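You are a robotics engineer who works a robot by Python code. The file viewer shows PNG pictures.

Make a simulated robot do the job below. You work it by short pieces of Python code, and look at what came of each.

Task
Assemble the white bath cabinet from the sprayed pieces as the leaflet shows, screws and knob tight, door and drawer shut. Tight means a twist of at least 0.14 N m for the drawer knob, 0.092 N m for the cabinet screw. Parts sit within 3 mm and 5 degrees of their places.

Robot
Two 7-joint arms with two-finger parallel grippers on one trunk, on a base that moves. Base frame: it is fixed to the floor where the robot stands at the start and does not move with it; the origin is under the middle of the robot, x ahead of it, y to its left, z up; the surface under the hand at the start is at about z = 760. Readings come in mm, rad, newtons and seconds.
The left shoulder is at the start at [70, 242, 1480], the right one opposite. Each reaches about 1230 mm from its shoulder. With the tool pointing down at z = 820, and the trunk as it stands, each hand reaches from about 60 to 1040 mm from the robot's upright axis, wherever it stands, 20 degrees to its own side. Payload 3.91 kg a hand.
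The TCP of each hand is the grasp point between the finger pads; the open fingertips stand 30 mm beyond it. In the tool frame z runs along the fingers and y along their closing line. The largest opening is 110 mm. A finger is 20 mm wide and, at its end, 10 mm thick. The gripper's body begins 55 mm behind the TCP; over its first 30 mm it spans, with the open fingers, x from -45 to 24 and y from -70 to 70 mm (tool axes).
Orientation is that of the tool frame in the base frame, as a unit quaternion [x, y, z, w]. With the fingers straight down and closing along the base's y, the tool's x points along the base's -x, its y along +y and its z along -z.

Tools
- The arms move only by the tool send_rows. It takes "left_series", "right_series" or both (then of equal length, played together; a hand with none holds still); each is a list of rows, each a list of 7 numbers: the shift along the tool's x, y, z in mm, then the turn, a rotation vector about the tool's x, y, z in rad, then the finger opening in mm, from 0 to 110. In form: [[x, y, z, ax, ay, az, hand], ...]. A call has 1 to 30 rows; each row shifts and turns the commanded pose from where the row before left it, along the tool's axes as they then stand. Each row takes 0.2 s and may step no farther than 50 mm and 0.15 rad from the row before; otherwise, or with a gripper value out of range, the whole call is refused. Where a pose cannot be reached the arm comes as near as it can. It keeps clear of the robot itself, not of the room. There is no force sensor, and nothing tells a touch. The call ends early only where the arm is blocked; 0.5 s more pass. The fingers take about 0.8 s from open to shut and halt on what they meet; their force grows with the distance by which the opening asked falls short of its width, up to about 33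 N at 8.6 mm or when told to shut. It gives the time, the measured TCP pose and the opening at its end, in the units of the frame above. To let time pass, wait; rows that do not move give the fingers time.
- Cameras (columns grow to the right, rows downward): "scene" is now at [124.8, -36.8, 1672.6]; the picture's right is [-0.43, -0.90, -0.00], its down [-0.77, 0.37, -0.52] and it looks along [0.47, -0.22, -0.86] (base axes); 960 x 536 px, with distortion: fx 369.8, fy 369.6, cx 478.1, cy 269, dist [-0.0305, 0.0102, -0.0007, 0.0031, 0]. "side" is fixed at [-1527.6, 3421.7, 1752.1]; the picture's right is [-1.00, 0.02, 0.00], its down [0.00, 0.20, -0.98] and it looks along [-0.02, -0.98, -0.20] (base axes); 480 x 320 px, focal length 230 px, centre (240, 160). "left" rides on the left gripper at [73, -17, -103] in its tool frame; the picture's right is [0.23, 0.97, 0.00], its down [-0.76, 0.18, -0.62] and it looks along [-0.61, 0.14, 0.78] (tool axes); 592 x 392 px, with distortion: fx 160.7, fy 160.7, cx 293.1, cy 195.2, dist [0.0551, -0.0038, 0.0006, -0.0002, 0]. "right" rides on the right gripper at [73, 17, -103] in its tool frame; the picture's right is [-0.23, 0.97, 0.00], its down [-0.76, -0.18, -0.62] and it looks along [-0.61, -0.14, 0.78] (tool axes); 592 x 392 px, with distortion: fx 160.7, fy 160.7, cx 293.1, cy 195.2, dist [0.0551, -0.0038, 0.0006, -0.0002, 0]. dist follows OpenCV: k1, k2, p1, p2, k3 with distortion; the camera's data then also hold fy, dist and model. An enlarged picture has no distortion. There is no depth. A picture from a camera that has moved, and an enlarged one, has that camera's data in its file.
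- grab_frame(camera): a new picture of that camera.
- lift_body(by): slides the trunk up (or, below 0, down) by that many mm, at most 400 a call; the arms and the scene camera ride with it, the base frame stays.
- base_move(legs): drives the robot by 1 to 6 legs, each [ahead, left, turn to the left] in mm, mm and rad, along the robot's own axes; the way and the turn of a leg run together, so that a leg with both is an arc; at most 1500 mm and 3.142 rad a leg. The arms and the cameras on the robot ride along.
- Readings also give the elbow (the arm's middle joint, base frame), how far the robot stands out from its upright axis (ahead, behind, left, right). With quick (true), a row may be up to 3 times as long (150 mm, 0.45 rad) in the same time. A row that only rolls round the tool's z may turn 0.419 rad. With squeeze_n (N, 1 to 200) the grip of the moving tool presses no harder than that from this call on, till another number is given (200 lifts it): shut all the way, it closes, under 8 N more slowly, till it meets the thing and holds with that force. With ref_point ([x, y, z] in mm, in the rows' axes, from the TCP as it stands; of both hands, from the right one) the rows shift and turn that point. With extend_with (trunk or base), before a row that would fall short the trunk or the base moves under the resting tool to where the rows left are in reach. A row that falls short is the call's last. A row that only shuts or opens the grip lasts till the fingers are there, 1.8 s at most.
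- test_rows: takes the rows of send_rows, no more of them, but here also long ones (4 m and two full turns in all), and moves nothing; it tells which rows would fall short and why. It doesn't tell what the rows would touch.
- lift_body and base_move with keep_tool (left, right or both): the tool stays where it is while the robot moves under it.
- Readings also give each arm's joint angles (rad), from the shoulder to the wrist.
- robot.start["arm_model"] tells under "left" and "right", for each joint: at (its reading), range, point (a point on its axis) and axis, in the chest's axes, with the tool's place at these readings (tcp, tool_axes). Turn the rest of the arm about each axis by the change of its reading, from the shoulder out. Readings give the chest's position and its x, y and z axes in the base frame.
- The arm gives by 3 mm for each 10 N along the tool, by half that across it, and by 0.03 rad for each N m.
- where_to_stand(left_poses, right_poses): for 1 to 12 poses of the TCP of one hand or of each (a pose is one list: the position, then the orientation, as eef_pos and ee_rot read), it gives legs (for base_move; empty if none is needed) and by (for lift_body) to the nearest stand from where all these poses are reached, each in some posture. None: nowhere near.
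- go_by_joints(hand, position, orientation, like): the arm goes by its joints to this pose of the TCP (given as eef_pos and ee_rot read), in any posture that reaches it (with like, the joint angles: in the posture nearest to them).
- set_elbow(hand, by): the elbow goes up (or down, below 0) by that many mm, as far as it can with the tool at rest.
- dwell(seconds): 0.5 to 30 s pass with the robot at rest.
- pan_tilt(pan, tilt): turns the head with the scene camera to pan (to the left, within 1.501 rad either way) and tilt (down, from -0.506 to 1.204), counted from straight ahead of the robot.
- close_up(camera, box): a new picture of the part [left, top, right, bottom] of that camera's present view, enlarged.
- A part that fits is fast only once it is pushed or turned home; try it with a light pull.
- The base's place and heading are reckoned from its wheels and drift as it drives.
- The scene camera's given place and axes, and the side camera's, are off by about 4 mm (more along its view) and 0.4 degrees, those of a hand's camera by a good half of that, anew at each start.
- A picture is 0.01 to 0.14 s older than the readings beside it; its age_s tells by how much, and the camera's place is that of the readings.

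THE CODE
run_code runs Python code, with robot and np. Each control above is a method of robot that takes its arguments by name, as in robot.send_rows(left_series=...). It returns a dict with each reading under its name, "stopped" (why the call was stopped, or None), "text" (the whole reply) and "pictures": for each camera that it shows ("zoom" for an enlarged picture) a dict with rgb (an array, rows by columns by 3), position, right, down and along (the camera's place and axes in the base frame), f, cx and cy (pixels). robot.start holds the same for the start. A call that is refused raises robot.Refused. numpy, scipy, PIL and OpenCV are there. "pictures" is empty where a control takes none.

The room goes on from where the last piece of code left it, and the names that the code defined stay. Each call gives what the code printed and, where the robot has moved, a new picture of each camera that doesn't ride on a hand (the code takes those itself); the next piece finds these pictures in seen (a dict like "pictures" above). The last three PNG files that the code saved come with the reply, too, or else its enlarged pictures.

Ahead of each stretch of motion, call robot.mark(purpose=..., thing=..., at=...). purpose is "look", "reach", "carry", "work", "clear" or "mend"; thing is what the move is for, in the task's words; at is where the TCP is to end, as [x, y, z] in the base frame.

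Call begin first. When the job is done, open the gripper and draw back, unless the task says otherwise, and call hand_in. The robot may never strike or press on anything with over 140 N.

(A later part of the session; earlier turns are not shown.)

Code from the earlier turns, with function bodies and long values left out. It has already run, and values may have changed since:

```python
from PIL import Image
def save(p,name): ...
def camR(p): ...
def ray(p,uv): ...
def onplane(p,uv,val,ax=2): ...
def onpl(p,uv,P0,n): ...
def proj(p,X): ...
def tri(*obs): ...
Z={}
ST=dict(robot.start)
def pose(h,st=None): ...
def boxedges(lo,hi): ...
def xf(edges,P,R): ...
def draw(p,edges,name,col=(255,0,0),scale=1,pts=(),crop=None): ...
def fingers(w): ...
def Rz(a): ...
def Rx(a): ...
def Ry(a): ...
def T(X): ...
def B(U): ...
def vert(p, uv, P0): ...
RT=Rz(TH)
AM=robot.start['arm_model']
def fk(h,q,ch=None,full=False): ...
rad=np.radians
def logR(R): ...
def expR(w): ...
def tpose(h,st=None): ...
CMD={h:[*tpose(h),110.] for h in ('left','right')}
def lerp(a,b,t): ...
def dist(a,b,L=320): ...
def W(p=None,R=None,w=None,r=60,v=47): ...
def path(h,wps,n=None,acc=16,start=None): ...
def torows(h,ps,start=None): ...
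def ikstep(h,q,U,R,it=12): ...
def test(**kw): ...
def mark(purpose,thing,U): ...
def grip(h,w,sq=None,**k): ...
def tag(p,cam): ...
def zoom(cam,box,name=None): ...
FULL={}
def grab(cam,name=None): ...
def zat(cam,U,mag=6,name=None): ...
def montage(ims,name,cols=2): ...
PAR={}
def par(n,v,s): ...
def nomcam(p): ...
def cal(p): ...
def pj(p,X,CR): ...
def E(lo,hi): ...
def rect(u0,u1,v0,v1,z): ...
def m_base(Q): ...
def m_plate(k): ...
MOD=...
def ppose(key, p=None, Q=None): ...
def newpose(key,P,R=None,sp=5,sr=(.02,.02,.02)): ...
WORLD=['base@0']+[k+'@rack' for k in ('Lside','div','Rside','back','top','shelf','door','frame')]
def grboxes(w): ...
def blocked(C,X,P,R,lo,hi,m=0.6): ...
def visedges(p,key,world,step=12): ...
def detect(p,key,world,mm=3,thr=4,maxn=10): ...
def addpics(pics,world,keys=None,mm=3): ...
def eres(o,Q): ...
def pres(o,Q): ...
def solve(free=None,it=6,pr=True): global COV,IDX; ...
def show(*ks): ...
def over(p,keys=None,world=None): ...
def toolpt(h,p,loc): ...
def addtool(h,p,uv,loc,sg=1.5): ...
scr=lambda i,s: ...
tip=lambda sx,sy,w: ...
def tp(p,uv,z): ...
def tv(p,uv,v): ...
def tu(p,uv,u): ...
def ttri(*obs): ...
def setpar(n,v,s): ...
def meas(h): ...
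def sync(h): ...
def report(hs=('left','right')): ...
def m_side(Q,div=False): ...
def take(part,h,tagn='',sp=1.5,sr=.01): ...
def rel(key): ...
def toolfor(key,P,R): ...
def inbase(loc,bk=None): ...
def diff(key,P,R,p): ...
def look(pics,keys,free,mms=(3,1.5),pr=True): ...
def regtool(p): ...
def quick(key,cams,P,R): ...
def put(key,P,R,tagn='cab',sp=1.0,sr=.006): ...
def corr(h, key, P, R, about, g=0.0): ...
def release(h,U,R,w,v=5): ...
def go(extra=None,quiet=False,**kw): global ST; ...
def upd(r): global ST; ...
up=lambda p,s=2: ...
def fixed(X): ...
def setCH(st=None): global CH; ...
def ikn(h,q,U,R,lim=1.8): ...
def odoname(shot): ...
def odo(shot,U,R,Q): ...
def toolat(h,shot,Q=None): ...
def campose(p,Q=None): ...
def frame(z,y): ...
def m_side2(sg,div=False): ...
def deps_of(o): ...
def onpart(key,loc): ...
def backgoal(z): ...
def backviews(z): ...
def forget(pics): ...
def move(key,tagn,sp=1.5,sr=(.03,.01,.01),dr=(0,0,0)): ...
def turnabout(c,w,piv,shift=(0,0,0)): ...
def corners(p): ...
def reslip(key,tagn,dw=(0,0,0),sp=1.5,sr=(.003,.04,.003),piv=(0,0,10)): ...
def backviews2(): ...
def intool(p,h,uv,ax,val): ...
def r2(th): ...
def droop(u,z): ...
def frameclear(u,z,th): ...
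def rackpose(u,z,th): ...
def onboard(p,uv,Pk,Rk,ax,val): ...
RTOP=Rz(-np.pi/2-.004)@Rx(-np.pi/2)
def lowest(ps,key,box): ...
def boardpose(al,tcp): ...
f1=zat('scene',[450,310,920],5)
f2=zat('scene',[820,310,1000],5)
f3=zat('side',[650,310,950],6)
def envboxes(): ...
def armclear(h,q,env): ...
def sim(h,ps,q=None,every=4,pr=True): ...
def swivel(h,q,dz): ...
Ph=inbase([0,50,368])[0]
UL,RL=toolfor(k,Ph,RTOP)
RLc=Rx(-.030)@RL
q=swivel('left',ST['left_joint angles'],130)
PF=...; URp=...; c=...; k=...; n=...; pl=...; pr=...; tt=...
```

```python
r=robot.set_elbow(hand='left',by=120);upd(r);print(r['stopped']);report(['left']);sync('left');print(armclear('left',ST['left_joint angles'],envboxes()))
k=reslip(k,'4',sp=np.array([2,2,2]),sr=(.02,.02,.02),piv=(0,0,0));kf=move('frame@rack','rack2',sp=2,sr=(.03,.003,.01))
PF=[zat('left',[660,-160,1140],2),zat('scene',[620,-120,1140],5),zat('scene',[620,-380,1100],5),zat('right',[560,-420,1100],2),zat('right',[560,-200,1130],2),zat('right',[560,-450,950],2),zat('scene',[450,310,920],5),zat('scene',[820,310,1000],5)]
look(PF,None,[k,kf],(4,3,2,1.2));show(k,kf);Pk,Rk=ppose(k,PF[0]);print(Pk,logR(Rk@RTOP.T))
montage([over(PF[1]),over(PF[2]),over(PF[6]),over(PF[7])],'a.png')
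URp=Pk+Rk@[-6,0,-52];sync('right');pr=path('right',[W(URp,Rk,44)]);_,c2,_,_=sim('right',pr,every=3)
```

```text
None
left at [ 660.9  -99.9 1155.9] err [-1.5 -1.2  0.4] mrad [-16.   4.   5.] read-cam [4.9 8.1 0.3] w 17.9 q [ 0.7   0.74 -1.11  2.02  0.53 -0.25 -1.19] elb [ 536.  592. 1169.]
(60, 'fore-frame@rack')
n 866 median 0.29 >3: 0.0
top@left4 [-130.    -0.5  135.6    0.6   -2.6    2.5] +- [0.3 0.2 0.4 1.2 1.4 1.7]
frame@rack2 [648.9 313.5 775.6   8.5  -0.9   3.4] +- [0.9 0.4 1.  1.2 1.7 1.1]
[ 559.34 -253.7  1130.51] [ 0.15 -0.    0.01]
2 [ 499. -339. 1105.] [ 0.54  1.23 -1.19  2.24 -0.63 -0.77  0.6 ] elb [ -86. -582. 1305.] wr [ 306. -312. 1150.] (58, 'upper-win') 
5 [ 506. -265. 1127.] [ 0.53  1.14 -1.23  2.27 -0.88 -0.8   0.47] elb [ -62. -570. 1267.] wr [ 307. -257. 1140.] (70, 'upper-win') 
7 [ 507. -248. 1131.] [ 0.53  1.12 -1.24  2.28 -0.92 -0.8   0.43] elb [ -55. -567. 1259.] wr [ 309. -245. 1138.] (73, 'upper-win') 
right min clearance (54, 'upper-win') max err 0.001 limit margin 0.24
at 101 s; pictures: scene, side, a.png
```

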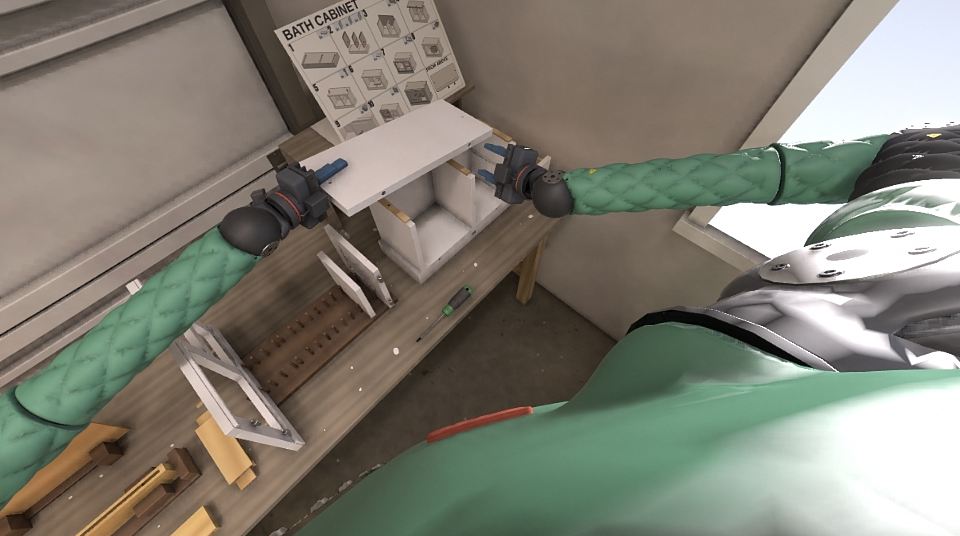

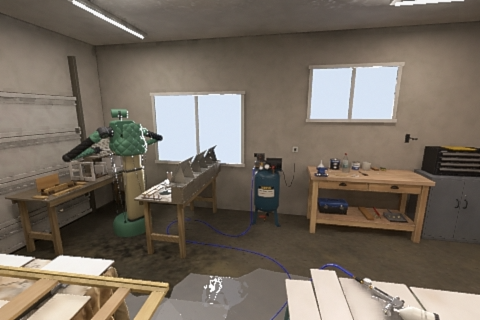

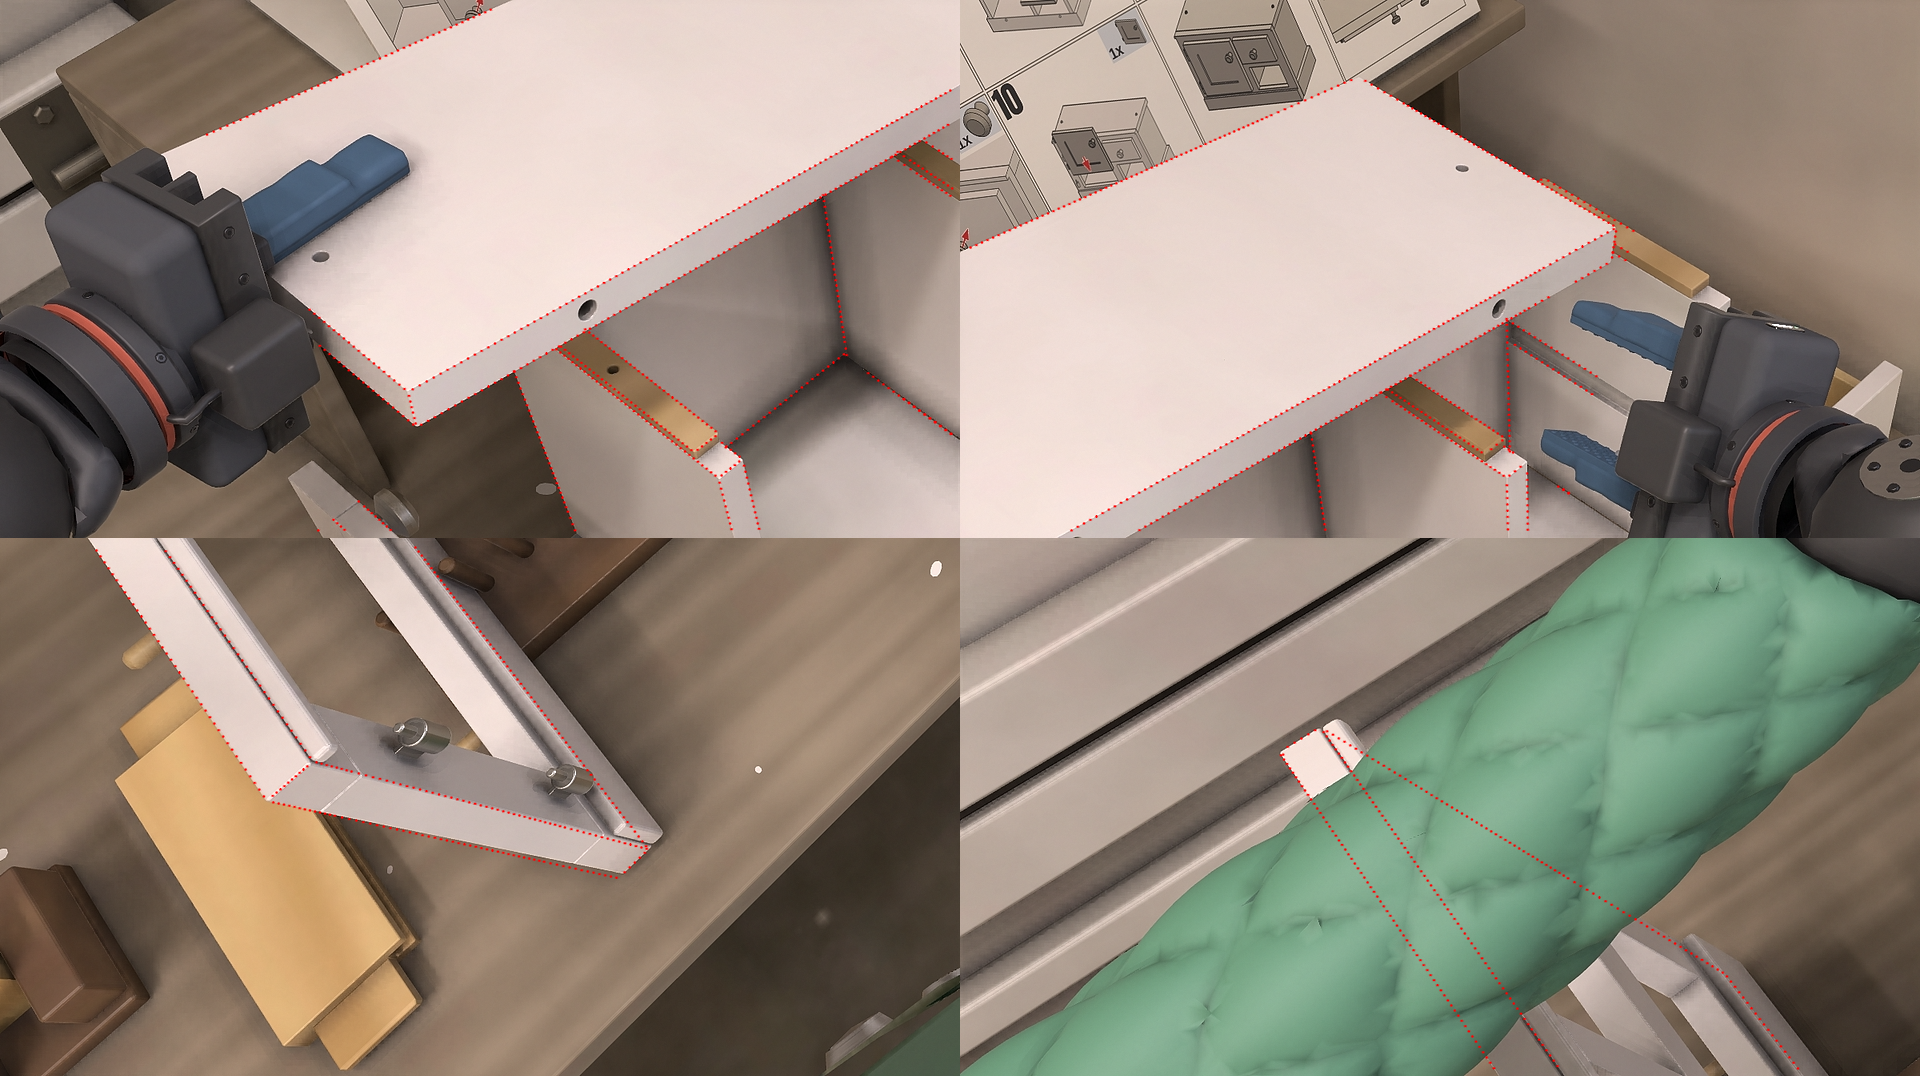

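```python
URg=Pk+Rk@[-6,0,38]
pr=path('right',[W(URp,Rk,44,r=15),W(URg,Rk,36,v=25)]);_,c2,_,_=sim('right',pr,every=30)
mark('reach','top board',URg);go(right=pr)
PF=[zat('left',[660,-160,1140],2),zat('scene',[620,-120,1140],5),zat('scene',[620,-380,1100],5),zat('right',[580,-380,1100],2),zat('right',[560,-200,1130],2),zat('right',[560,-450,950],2),zat('right',[600,-250,950],2)]
look(PF,None,[],(3,2,1.2));Pk,Rk=ppose(k,PF[0]);U,Rr=sync('right');print((U-Pk)@Rk,logR(Rk.T@Rr)*1000)
montage([over(PF[1]),over(PF[2])],'a.png');montage([over(p) for p in PF[3:]],'b.png')
```

```text
10 [ 597. -248. 1131.] [ 0.64  0.99 -1.23  2.14 -0.81 -0.74  0.36] elb [  13. -552. 1228.] wr [ 399. -245. 1138.] (88, 'upper-win') 
right min clearance (54, 'upper-win') max err 0.0 limit margin 0.24
t 104.6 rows 11
right at [ 597.7 -246.6 1131.2] err [ 0.3  1.  -0.2] mrad [1. 0. 3.] read-cam [7.2 6.3 0.1] w 36.0 q [ 0.65  0.97 -1.24  2.12 -0.81 -0.73  0.35] elb [  23. -550. 1222.]
n 492 median 0.24 >3: 0.0
[-6.89  1.5  39.17] [-5.75 -7.65 12.72]
at 105 s; pictures: scene, side, a.png, b.png
```

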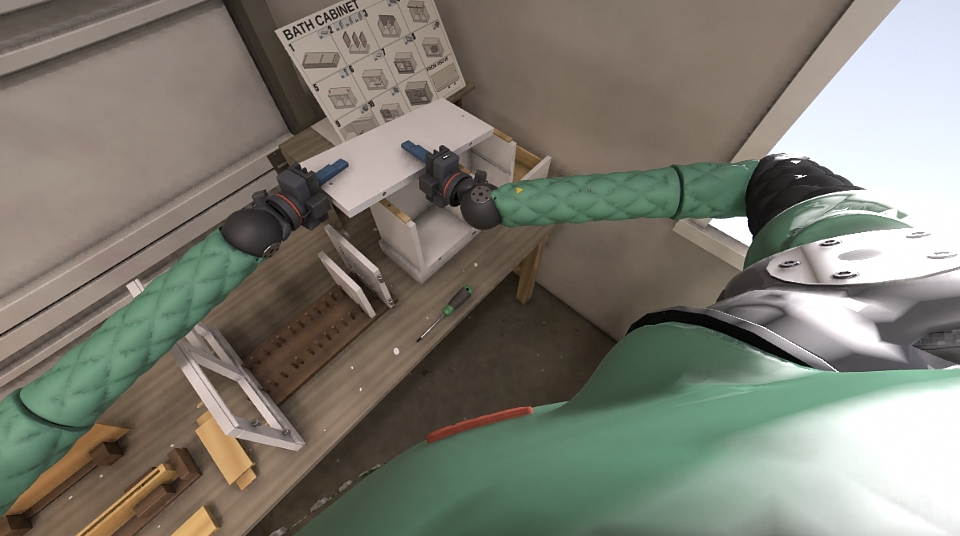

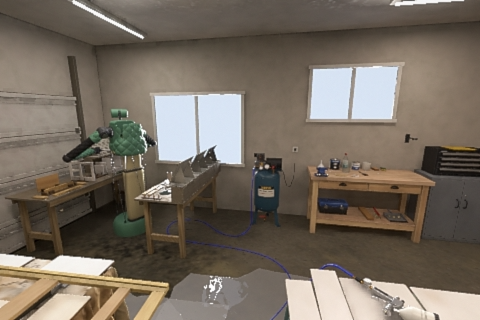

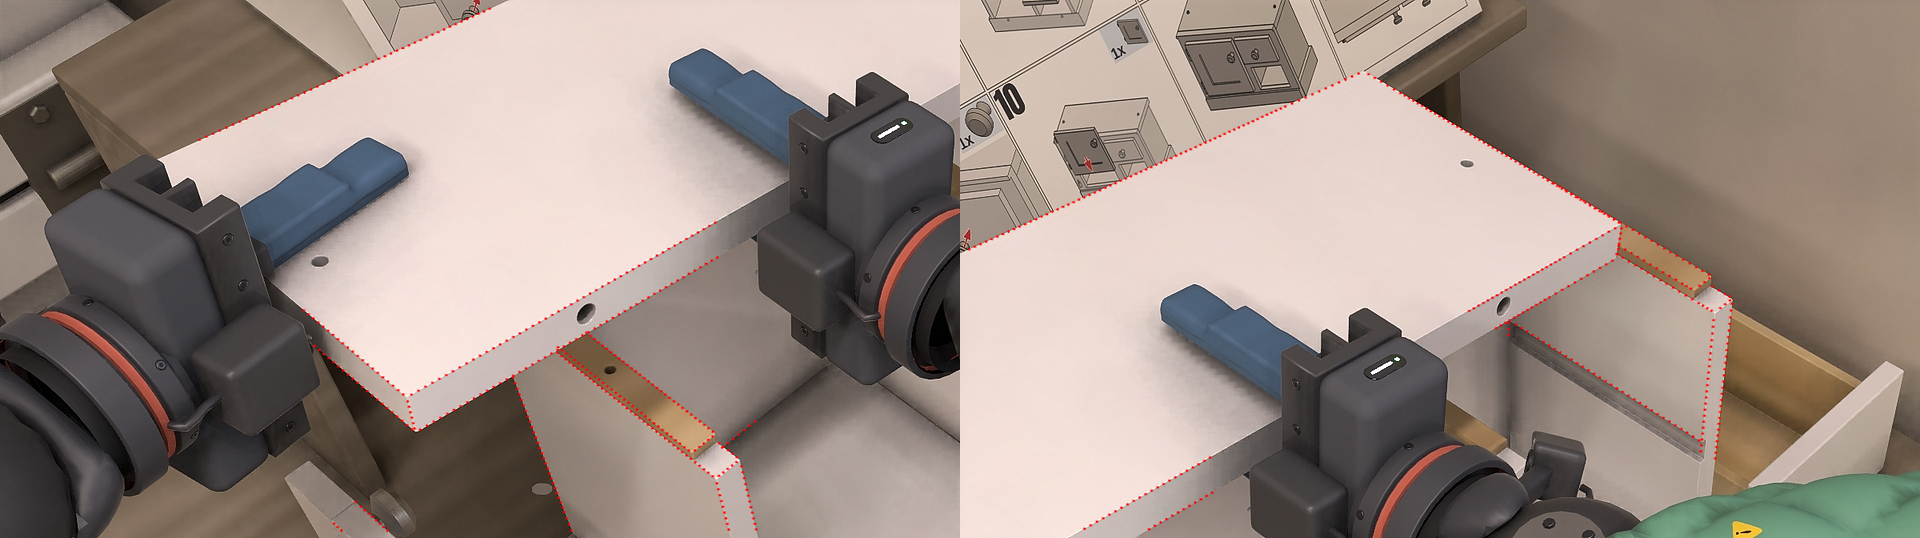

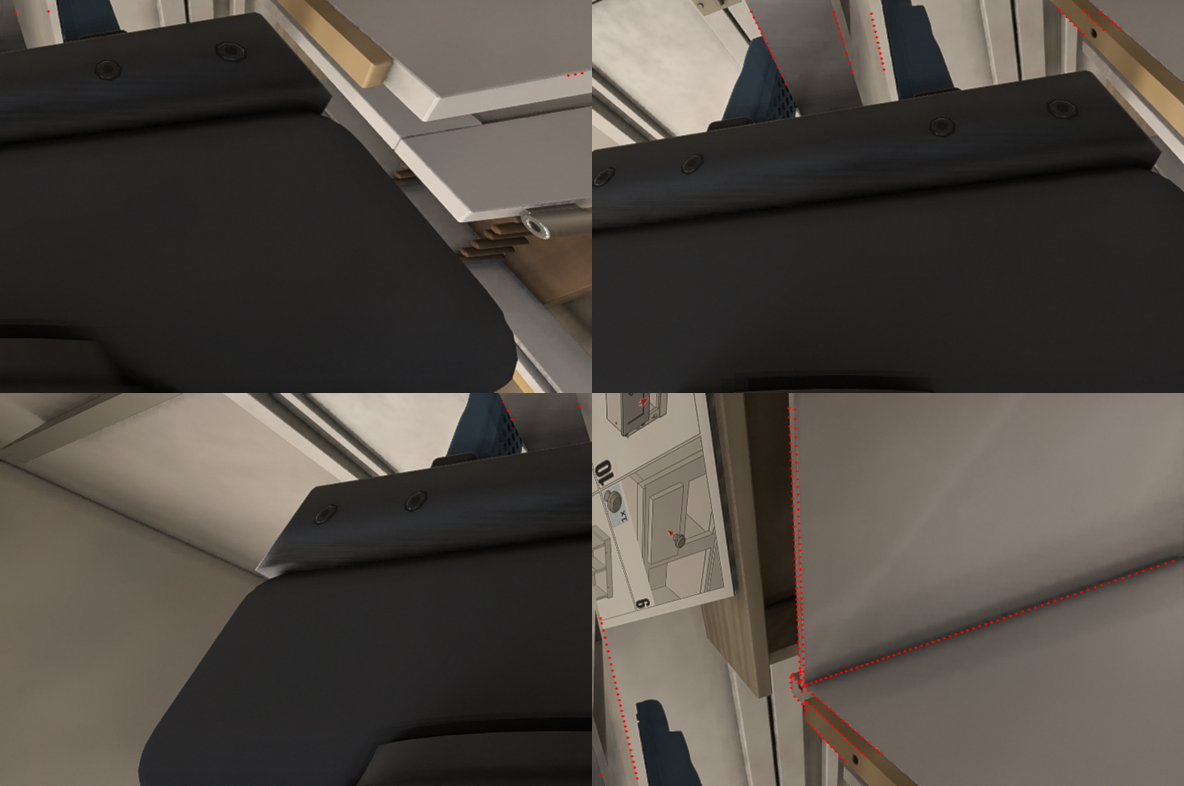

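```python
grip('right',0)
kL=k;mark('clear','top board',CMD['left'][0]+[0,100,20])
U,Rr=meas('right');Pk,Rk=ppose(k,FULL['right'] if 0 else grab('left'));regtool(FULL['left'])
```

```text
t 105.2 rows 1
right at [ 598.8 -246.2 1132. ] err [1.1 0.5 1.5] mrad [-2.  1. -3.] read-cam [ 6.5  5.8 -0.6] w 17.6 q [ 0.65  0.96 -1.24  2.12 -0.8  -0.73  0.34] elb [  23. -550. 1222.]
Traceback (most recent call last):
  File "code78", line 4, in <module>
    U,Rr=meas('right');Pk,Rk=ppose(k,FULL['right'] if 0 else grab('left'));regtool(FULL['left'])
                             ~~~~~^^^^^^^^^^^^^^^^^^^^^^^^^^^^^^^^^^^^^^^^
  File "code21", line 54, in ppose
    U,Rt=toolat(h,p['shot'],Q);return U+Rt@P,Rt@R
         ~~~~~~^^^^^^^^^^^^^^^
  File "code38", line 14, in toolat
    Q=Q or PAR;U,R=TOOLS[(h,shot)];k_='n_%s_%d'%(h,shot)
                   ~~~~~^^^^^^^^^^
KeyError: ('left', 46)
at 105 s; pictures: scene, side
```

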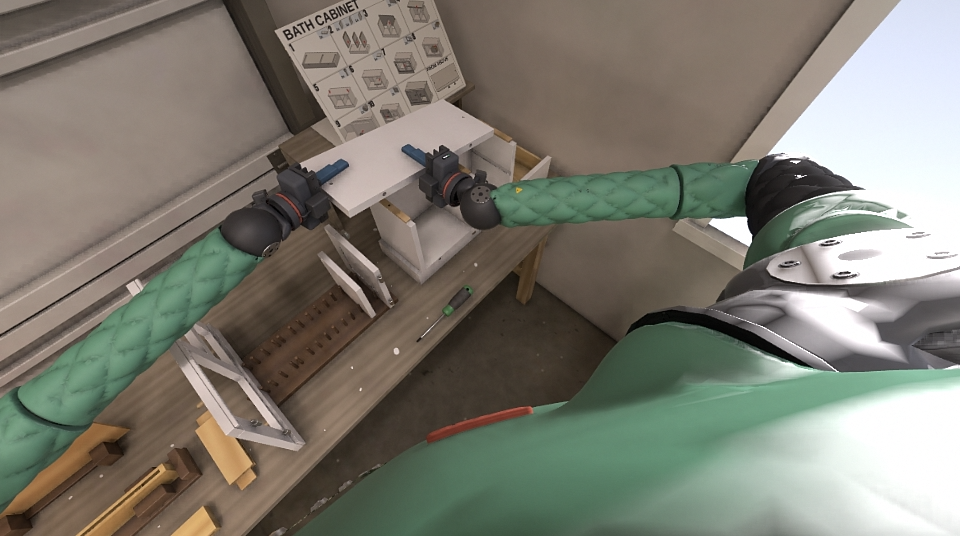

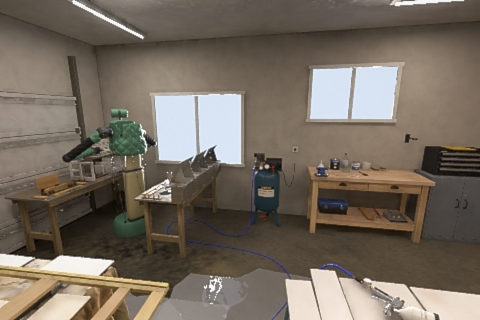

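```python
meas('left');k=take('top','right',sp=2,sr=.015)
grip('left',42);U,Rl=sync('left')
pl=path('left',[W(U+Rl@[0,0,-88],None,r=25,v=35),W([640,10,1170],Rx(rad(22))@Rl,50)]);_,c,_,_=sim('left',pl,every=4)
assert c>25
mark('clear','top board',pl[-1][0]);go(left=pl)
PF=[zat('left',[640,-100,1140],2),zat('scene',[620,-120,1140],5),zat('scene',[620,-380,1100],5),zat('right',[590,-330,1110],1.6),zat('left',[640,-177,1000],2.5)]
look(PF,None,[k],(4,3,2,1.2));show(k)
P,_=inbase([0,0,209.3]);R=inbase([0,0,0])[1]@Rz(-np.pi/2)@Rx(-np.pi/2)
sync('right');Ut,Rt=toolfor(k,P+[0,0,19],R)
pr=path('right',[W(Ut+[0,0,45],Rt,r=40,v=35),W(Ut,Rt,v=15)]);lowest(pr,k,[(-200,200),(-9,9),(0,170)]);_,c,_,_=sim('right',pr,every=4)
montage([over(PF[1]),over(PF[2])],'a.png');montage([over(PF[0]),over(PF[3]),over(PF[4])],'b.png')
```

```text
t 106.0 rows 1
left at [ 661.3  -98.3 1155.8] err [ 0.4  1.6 -0.1] mrad [-21.  -6.  -9.] read-cam [ 4.9  7.8 -0.6] w 42.3 q [ 0.68  0.74 -1.1   2.01  0.53 -0.23 -1.2 ] elb [ 535.  593. 1167.]
3 [ 645.  -10. 1167.] [ 0.7   0.91 -1.13  2.15  0.59 -0.23 -1.19] elb [ 527.  672. 1215.] wr [ 603.  177. 1208.] (97, 'fore-frame@rack2') 
7 [ 640.   10. 1170.] [ 0.94  0.97 -1.31  2.22  0.76 -0.54 -1.26] elb [ 567.  676. 1288.] wr [ 598.  176. 1269.] (161, 'fore-frame@rack2') 
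left min clearance (61, 'fore-frame@rack2') max err 0.001 limit margin 0.29
t 108.7 rows 8
left at [ 639.4    9.1 1171.1] err [-0.6 -0.9  1.1] mrad [-2.  2.  7.] read-cam [ 2.7  9.  -0.3] w 50.1 q [ 0.89  0.98 -1.26  2.22  0.75 -0.54 -1.25] elb [ 555.  682. 1281.]
n 681 median 0.24 >3: 0.0
top@right [  6.5  -0.5 -40.4  -4.5   0.9   1.8] +- [0.5 0.2 0.4 1.5 1.6 1.2]
[ 727. -456. 1086.] [ 727. -474. 1085.] [ 726. -502. 1082.] [ 726. -530. 1079.] [ 725. -549. 1068.] [ 725. -557. 1052.] [ 557. -158. 1038.] [ 557. -158. 1031.] 
3 [ 597. -323. 1096.] [ 0.61  1.06 -1.21  2.03 -0.98 -0.63  0.47] elb [ -16. -563. 1247.] wr [ 398. -321. 1103.] (77, 'upper-win') 
7 [ 596. -351. 1040.] [ 0.55  1.04 -1.2   1.91 -1.17 -0.61  0.61] elb [ -21. -554. 1229.] wr [ 398. -348. 1046.] (86, 'upper-win') 
right min clearance (77, 'upper-win') max err 0.0 limit margin 0.38
at 109 s; pictures: scene, side, a.png, b.png
```

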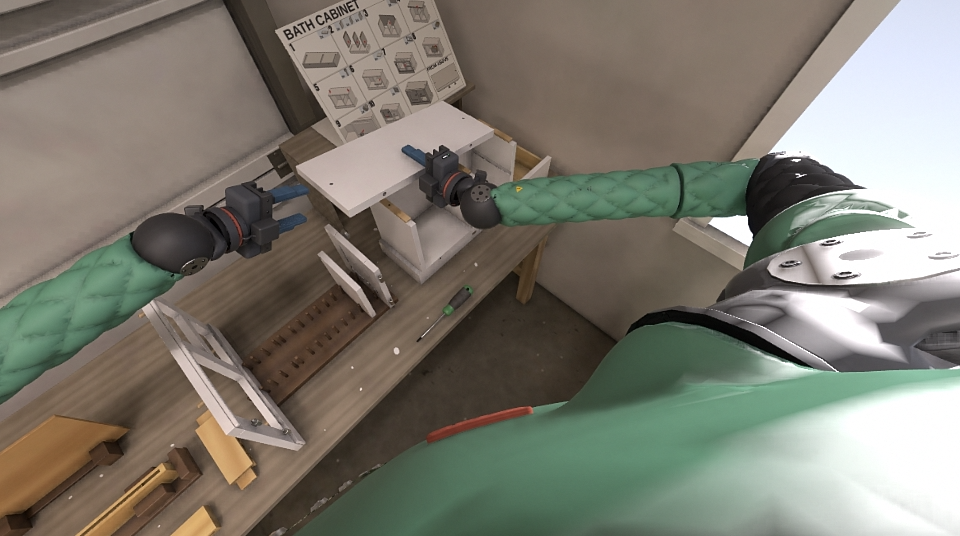

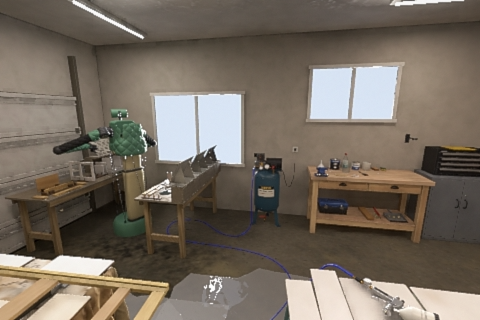

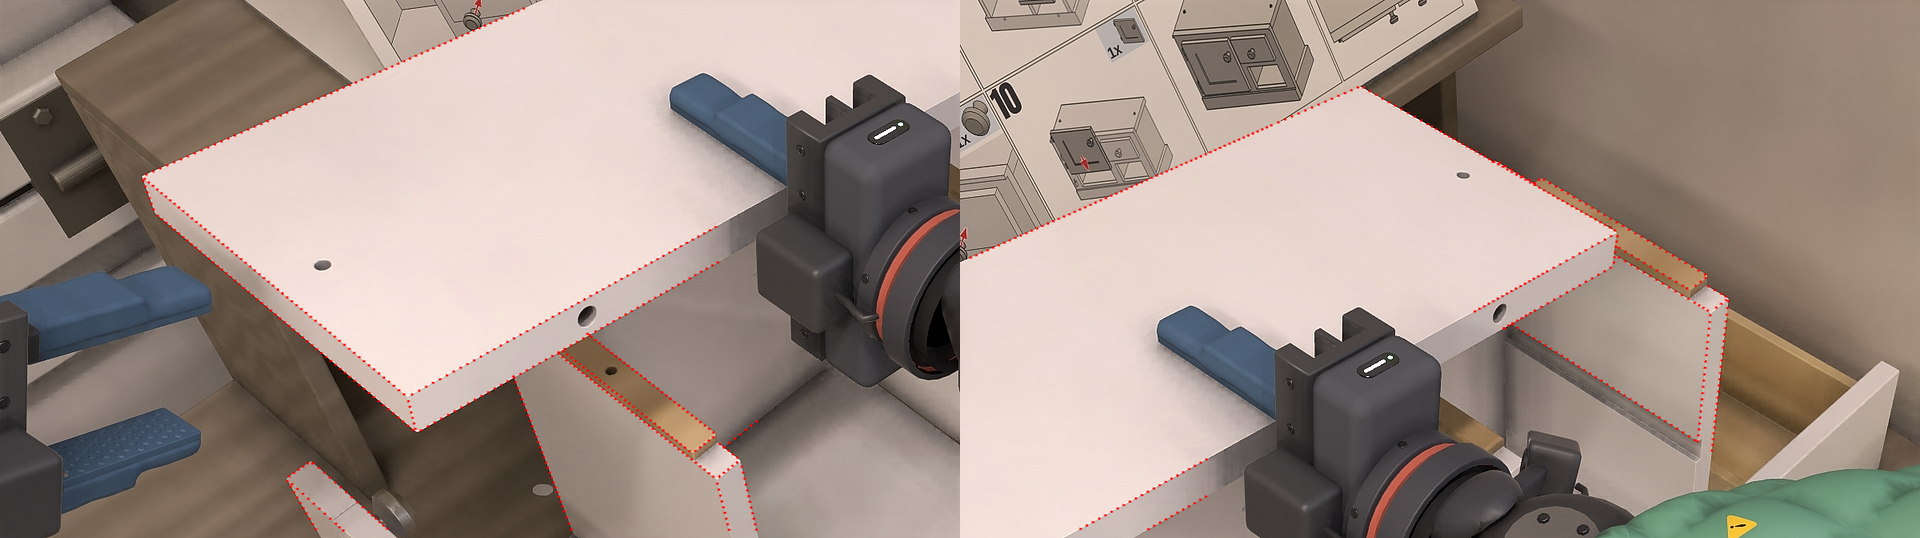

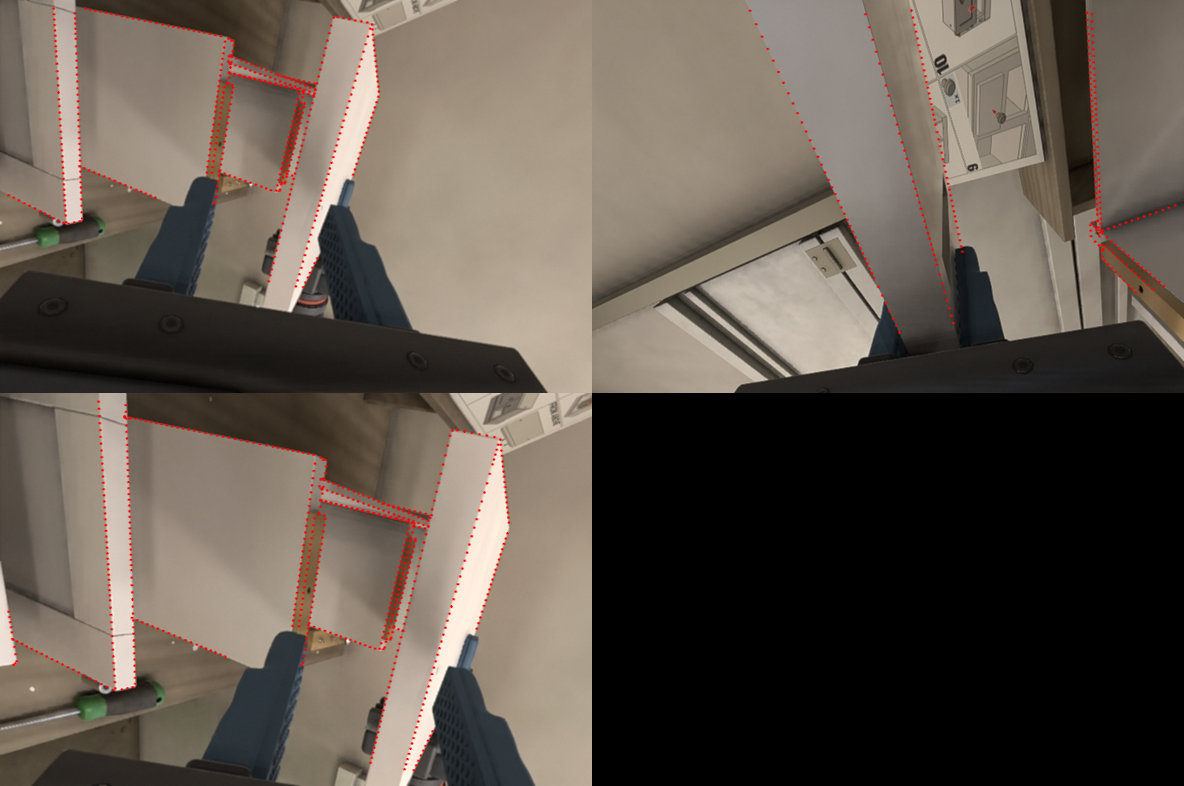

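```python
mark('carry','top board',Ut);go(right=pr)
def topviews(): return [zat('scene',[620,-200,1000],6),zat('scene',[620,-480,1000],6),zat('scene',[560,-300,850],4),zat('left',[640,-170,1020],3.5),zat('left',[700,-300,1020],2),zat('right',[560,-377,1015],2),zat('right',[560,-520,1015],2),zat('right',[620,-377,930],2)]
def key(part): return [w for w in WORLD if w.startswith(part+'@')][0]
def cabkeys(): return [key(x) for x in('base','Lside','div','Rside','back')]
for x in('Lside','div','Rside'): move(key(x),'t1',sp=.7,sr=(.004,.004,.004))
def tenons(p):
    Pk,Rk=ppose(k,p)
    for part,x in(('Lside',-180),('div',20),('Rside',180)):
        o=[((onpart(key(part),[a,0,206.5])-Pk)@Rk-[x,9,a]).round(1) for a in(15,135)];print(part,'tenon-mortise [right,down,back]',o)
PF=topviews();look(PF,cabkeys()+[k],[k]+cabkeys()[1:4],(3,2,1.2));solve(it=2);show(k,*cabkeys());P,_=inbase([0,0,209.3]);diff(k,P,R,PF[0]);tenons(PF[0])
montage([over(PF[0]),over(PF[1])],'a.png');montage([over(p) for p in PF[3:7]],'b.png')
```

```text
t 111.4 rows 8
right at [ 597.8 -350.8 1041.7] err [1.4 0.1 2.1] mrad [ 0.  2. -4.] read-cam [ 8.4  5.7 -0.2] w 17.6 q [ 0.57  1.01 -1.2   1.9  -1.16 -0.59  0.59] elb [ -12. -553. 1220.]
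n 1133 median 0.26 >3: 0.0
n 38044 median 0.26 >3: 0.0
top@right [  6.6  -0.4 -41.   -3.3   0.9   2.6] +- [0.3 0.2 0.3 1.1 1.1 0.9]
base@0 [ 556.  -357.7  812.3   -0.1   -0.2   -4.2] +- [0.1 0.1 0.2 0.2 0.2 0.4]
Lside@t1 [ 556.3 -177.5  812.7    0.5   -0.6   -0.6] +- [0.4 0.3 0.4 1.8 2.1 1.8]
div@t1 [ 555.8 -377.8  812.8    0.2   -3.9    1.2] +- [0.4 0.3 0.3 1.8 1.8 1.7]
Rside@t1 [ 555.2 -537.1  812.2   -0.2    0.2   -0.2] +- [0.5 0.6 0.6 3.3 3.2 4. ]
back@cab [ 710.2 -358.4  813.4   -1.1    0.2    0.7] +- [0.3 1.5 0.3 1.4 1.4 1.5]
part - goal [  0.34 -19.82   0.61] mrad [-0.9  4.3  1.4]
Lside tenon-mortise [right,down,back] [array([ 0. , 13.5, -1.6]), array([-0.4, 13.5, -1.6])]
div tenon-mortise [right,down,back] [array([ 0. , 13.1, -1.2]), array([-0.5, 12.6, -1.2])]
Rside tenon-mortise [right,down,back] [array([-0.7, 13.6,  0.7]), array([-0.7, 13.8,  0.7])]
at 111 s; pictures: scene, side, a.png, b.png
```

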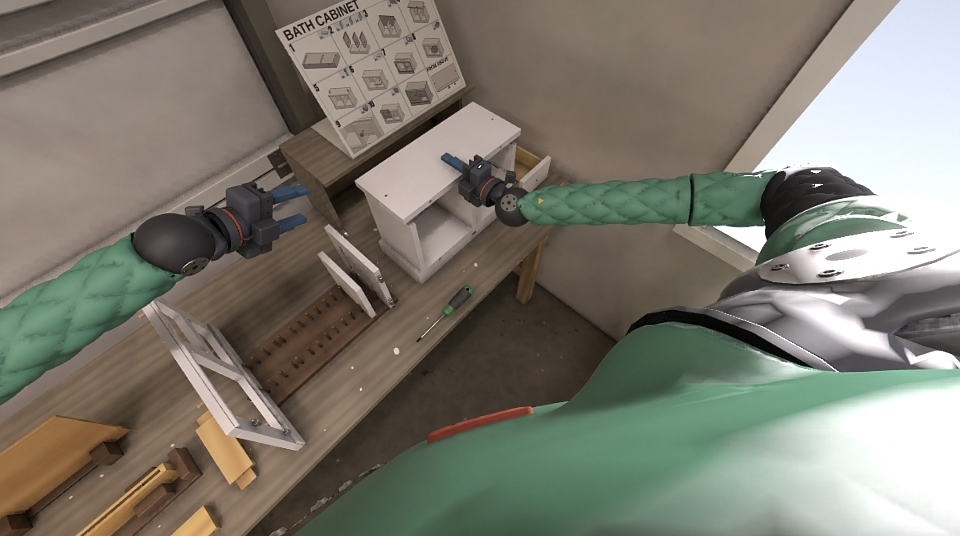

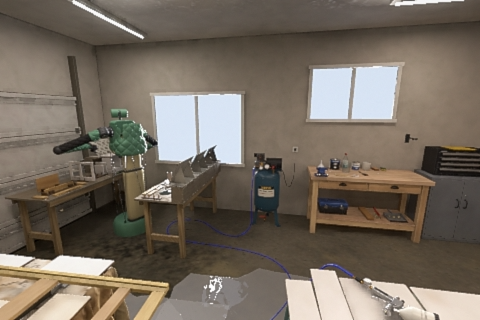

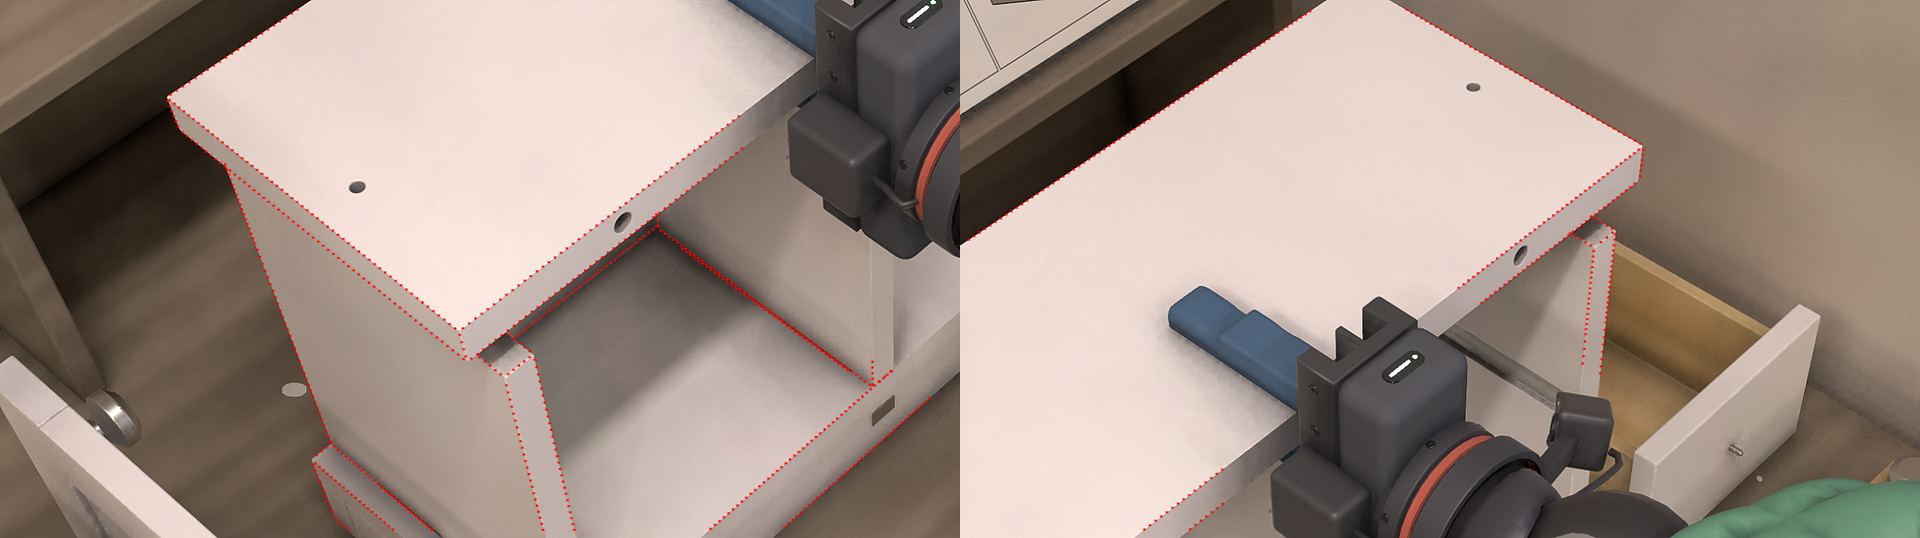

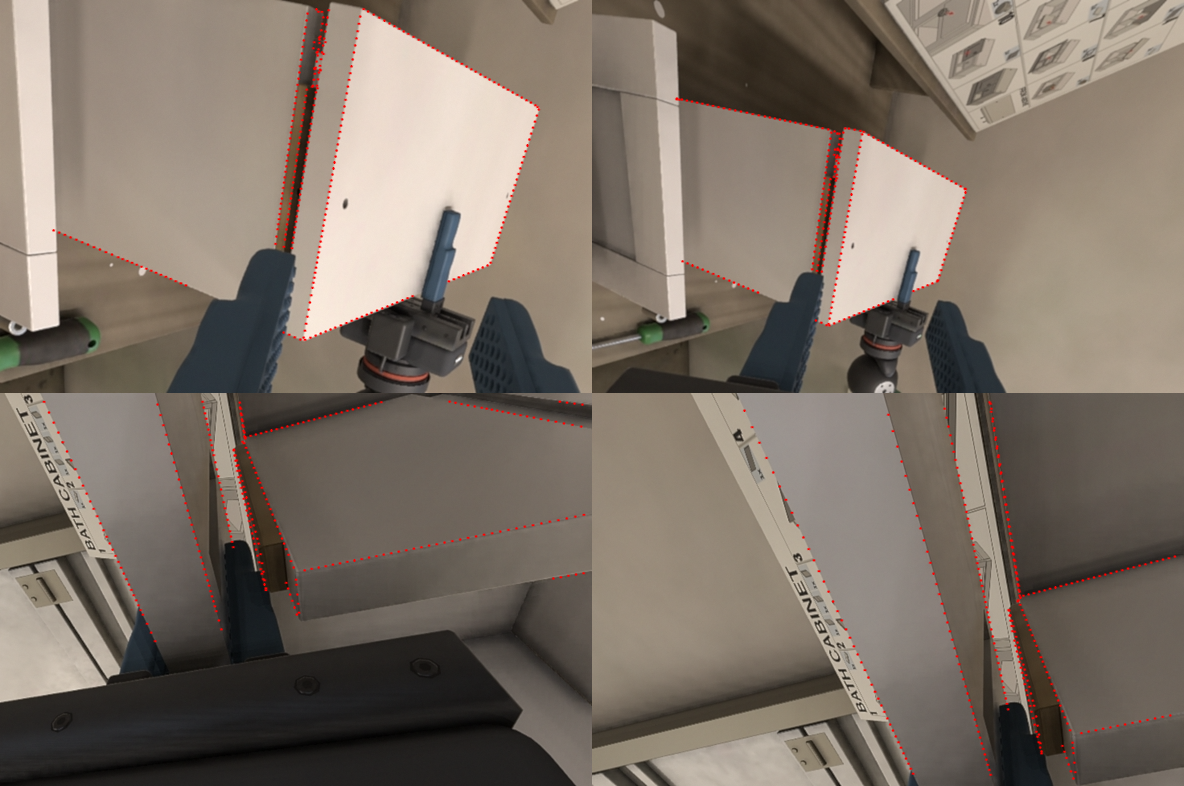

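```python
Pg=P+[-.15,.1,0];Rg_=Rz(.0015)@R
Ut,Rt=corr('right',k,Pg,Rg_,[0,0,75],1.0);print(Ut-CMD['right'][0],logR(Rt@CMD['right'][1].T)*1000)
mark('work','top board',Ut)
go(right=path('right',[W(Ut+[0,0,10],Rt,r=3,v=5),W(Ut+[0,0,-1.5],Rt,v=2.5)]))
k=reslip(k,'2',sp=1,sr=(.004,.008,.004),piv=(0,0,0))
for x in('Lside','div','Rside'): move(key(x),'t2',sp=.7,sr=(.01,.004,.004))
PF=topviews();look(PF,cabkeys()+[k],[k]+cabkeys()[1:4],(3,2,1.2));show(k);diff(k,P,R,PF[0]);tenons(PF[0])
montage([over(PF[0]),over(PF[1])],'a.png');montage([p['rgb'] for p in PF[3:7]],'b.png')
```

```text
[ -0.79   0.68 -19.79] [-1.4  -0.93  5.83]
t 113.7 rows 8
right at [ 596.7 -349.7 1022. ] err [-0.   1.1  2.2] mrad [ 0.  1. -2.] read-cam [ 8.9  7.2 -0.2] w 17.6 q [ 0.55  0.99 -1.2   1.86 -1.23 -0.59  0.64] elb [ -11. -544. 1211.]
n 774 median 0.23 >3: 0.01
top@right2 [  6.8  -0.5 -41.2  -1.6  -1.6   1.1] +- [0.3 0.1 0.3 1.2 1.4 1.2]
part - goal [ 0.25 -0.66 -0.8 ] mrad [-2.9 -1.   0.9]
Lside tenon-mortise [right,down,back] [array([-0.1, -5.6,  0.5]), array([ 0.1, -5.8,  0.5])]
div tenon-mortise [right,down,back] [array([ 0.1, -6.4,  0. ]), array([ 0.2, -7.1,  0. ])]
Rside tenon-mortise [right,down,back] [array([-0.2, -5.5,  1. ]), array([ 0.4, -5.6,  1. ])]
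at 114 s; pictures: scene, side, a.png, b.png
```

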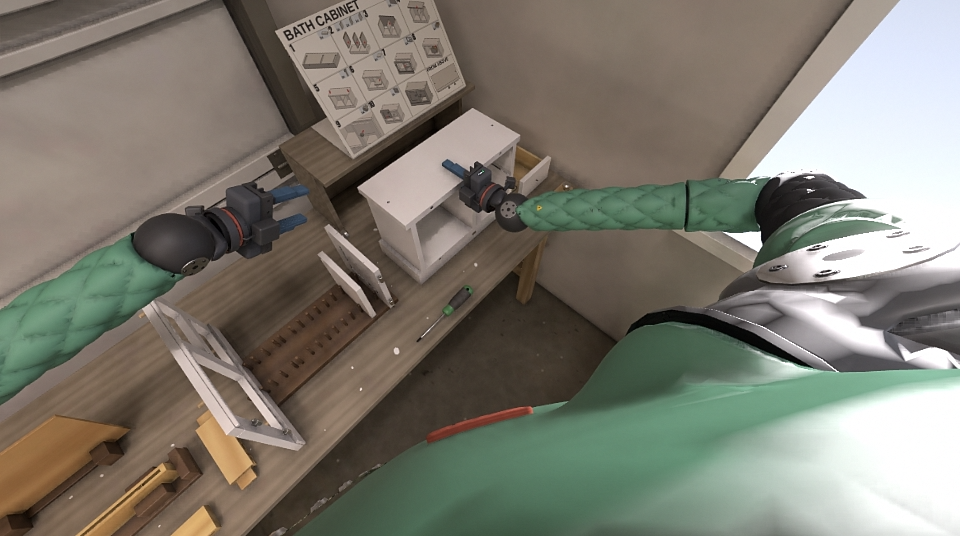

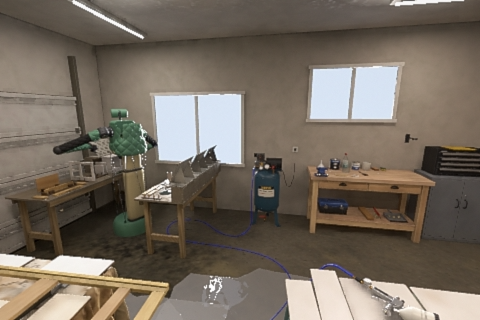

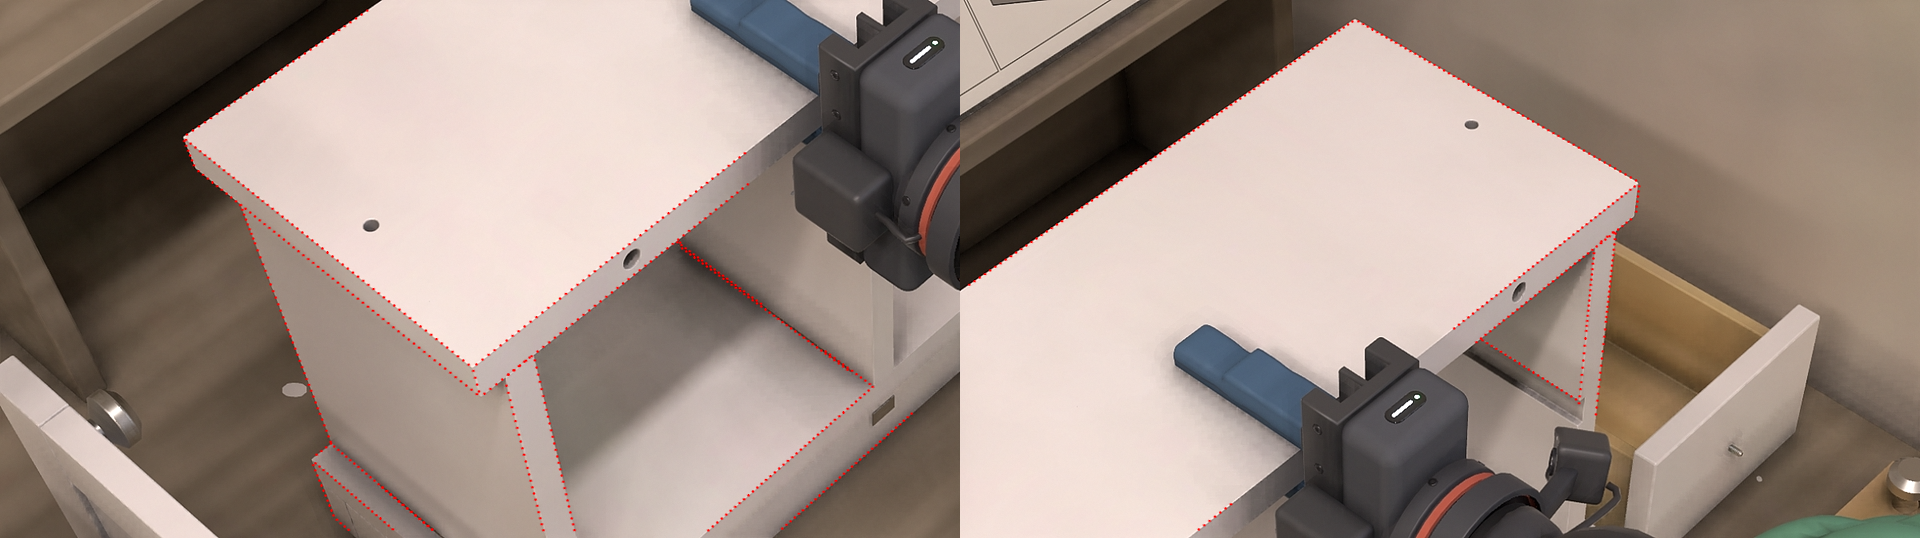

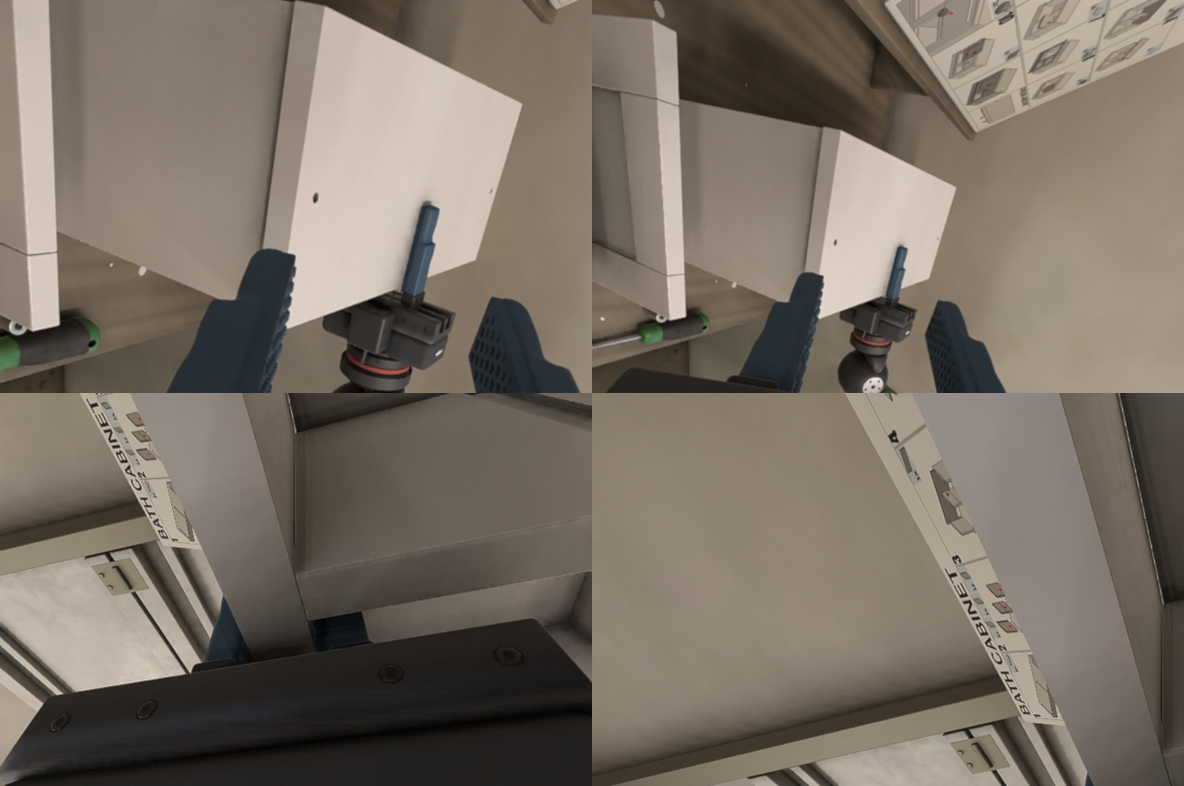

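```python
h1=zat('scene',[463,-660,790],6);draw(h1,[],'a.png',scale=4,crop=(380,170,620,370))
draw(Z['b2'],[],'b.png',scale=4,crop=(700,430,960,538))
h2=zat('scene',[440,-150,776],6,'c.png')
```

```text
at 114 s; pictures: a.png, b.png, c.png
```

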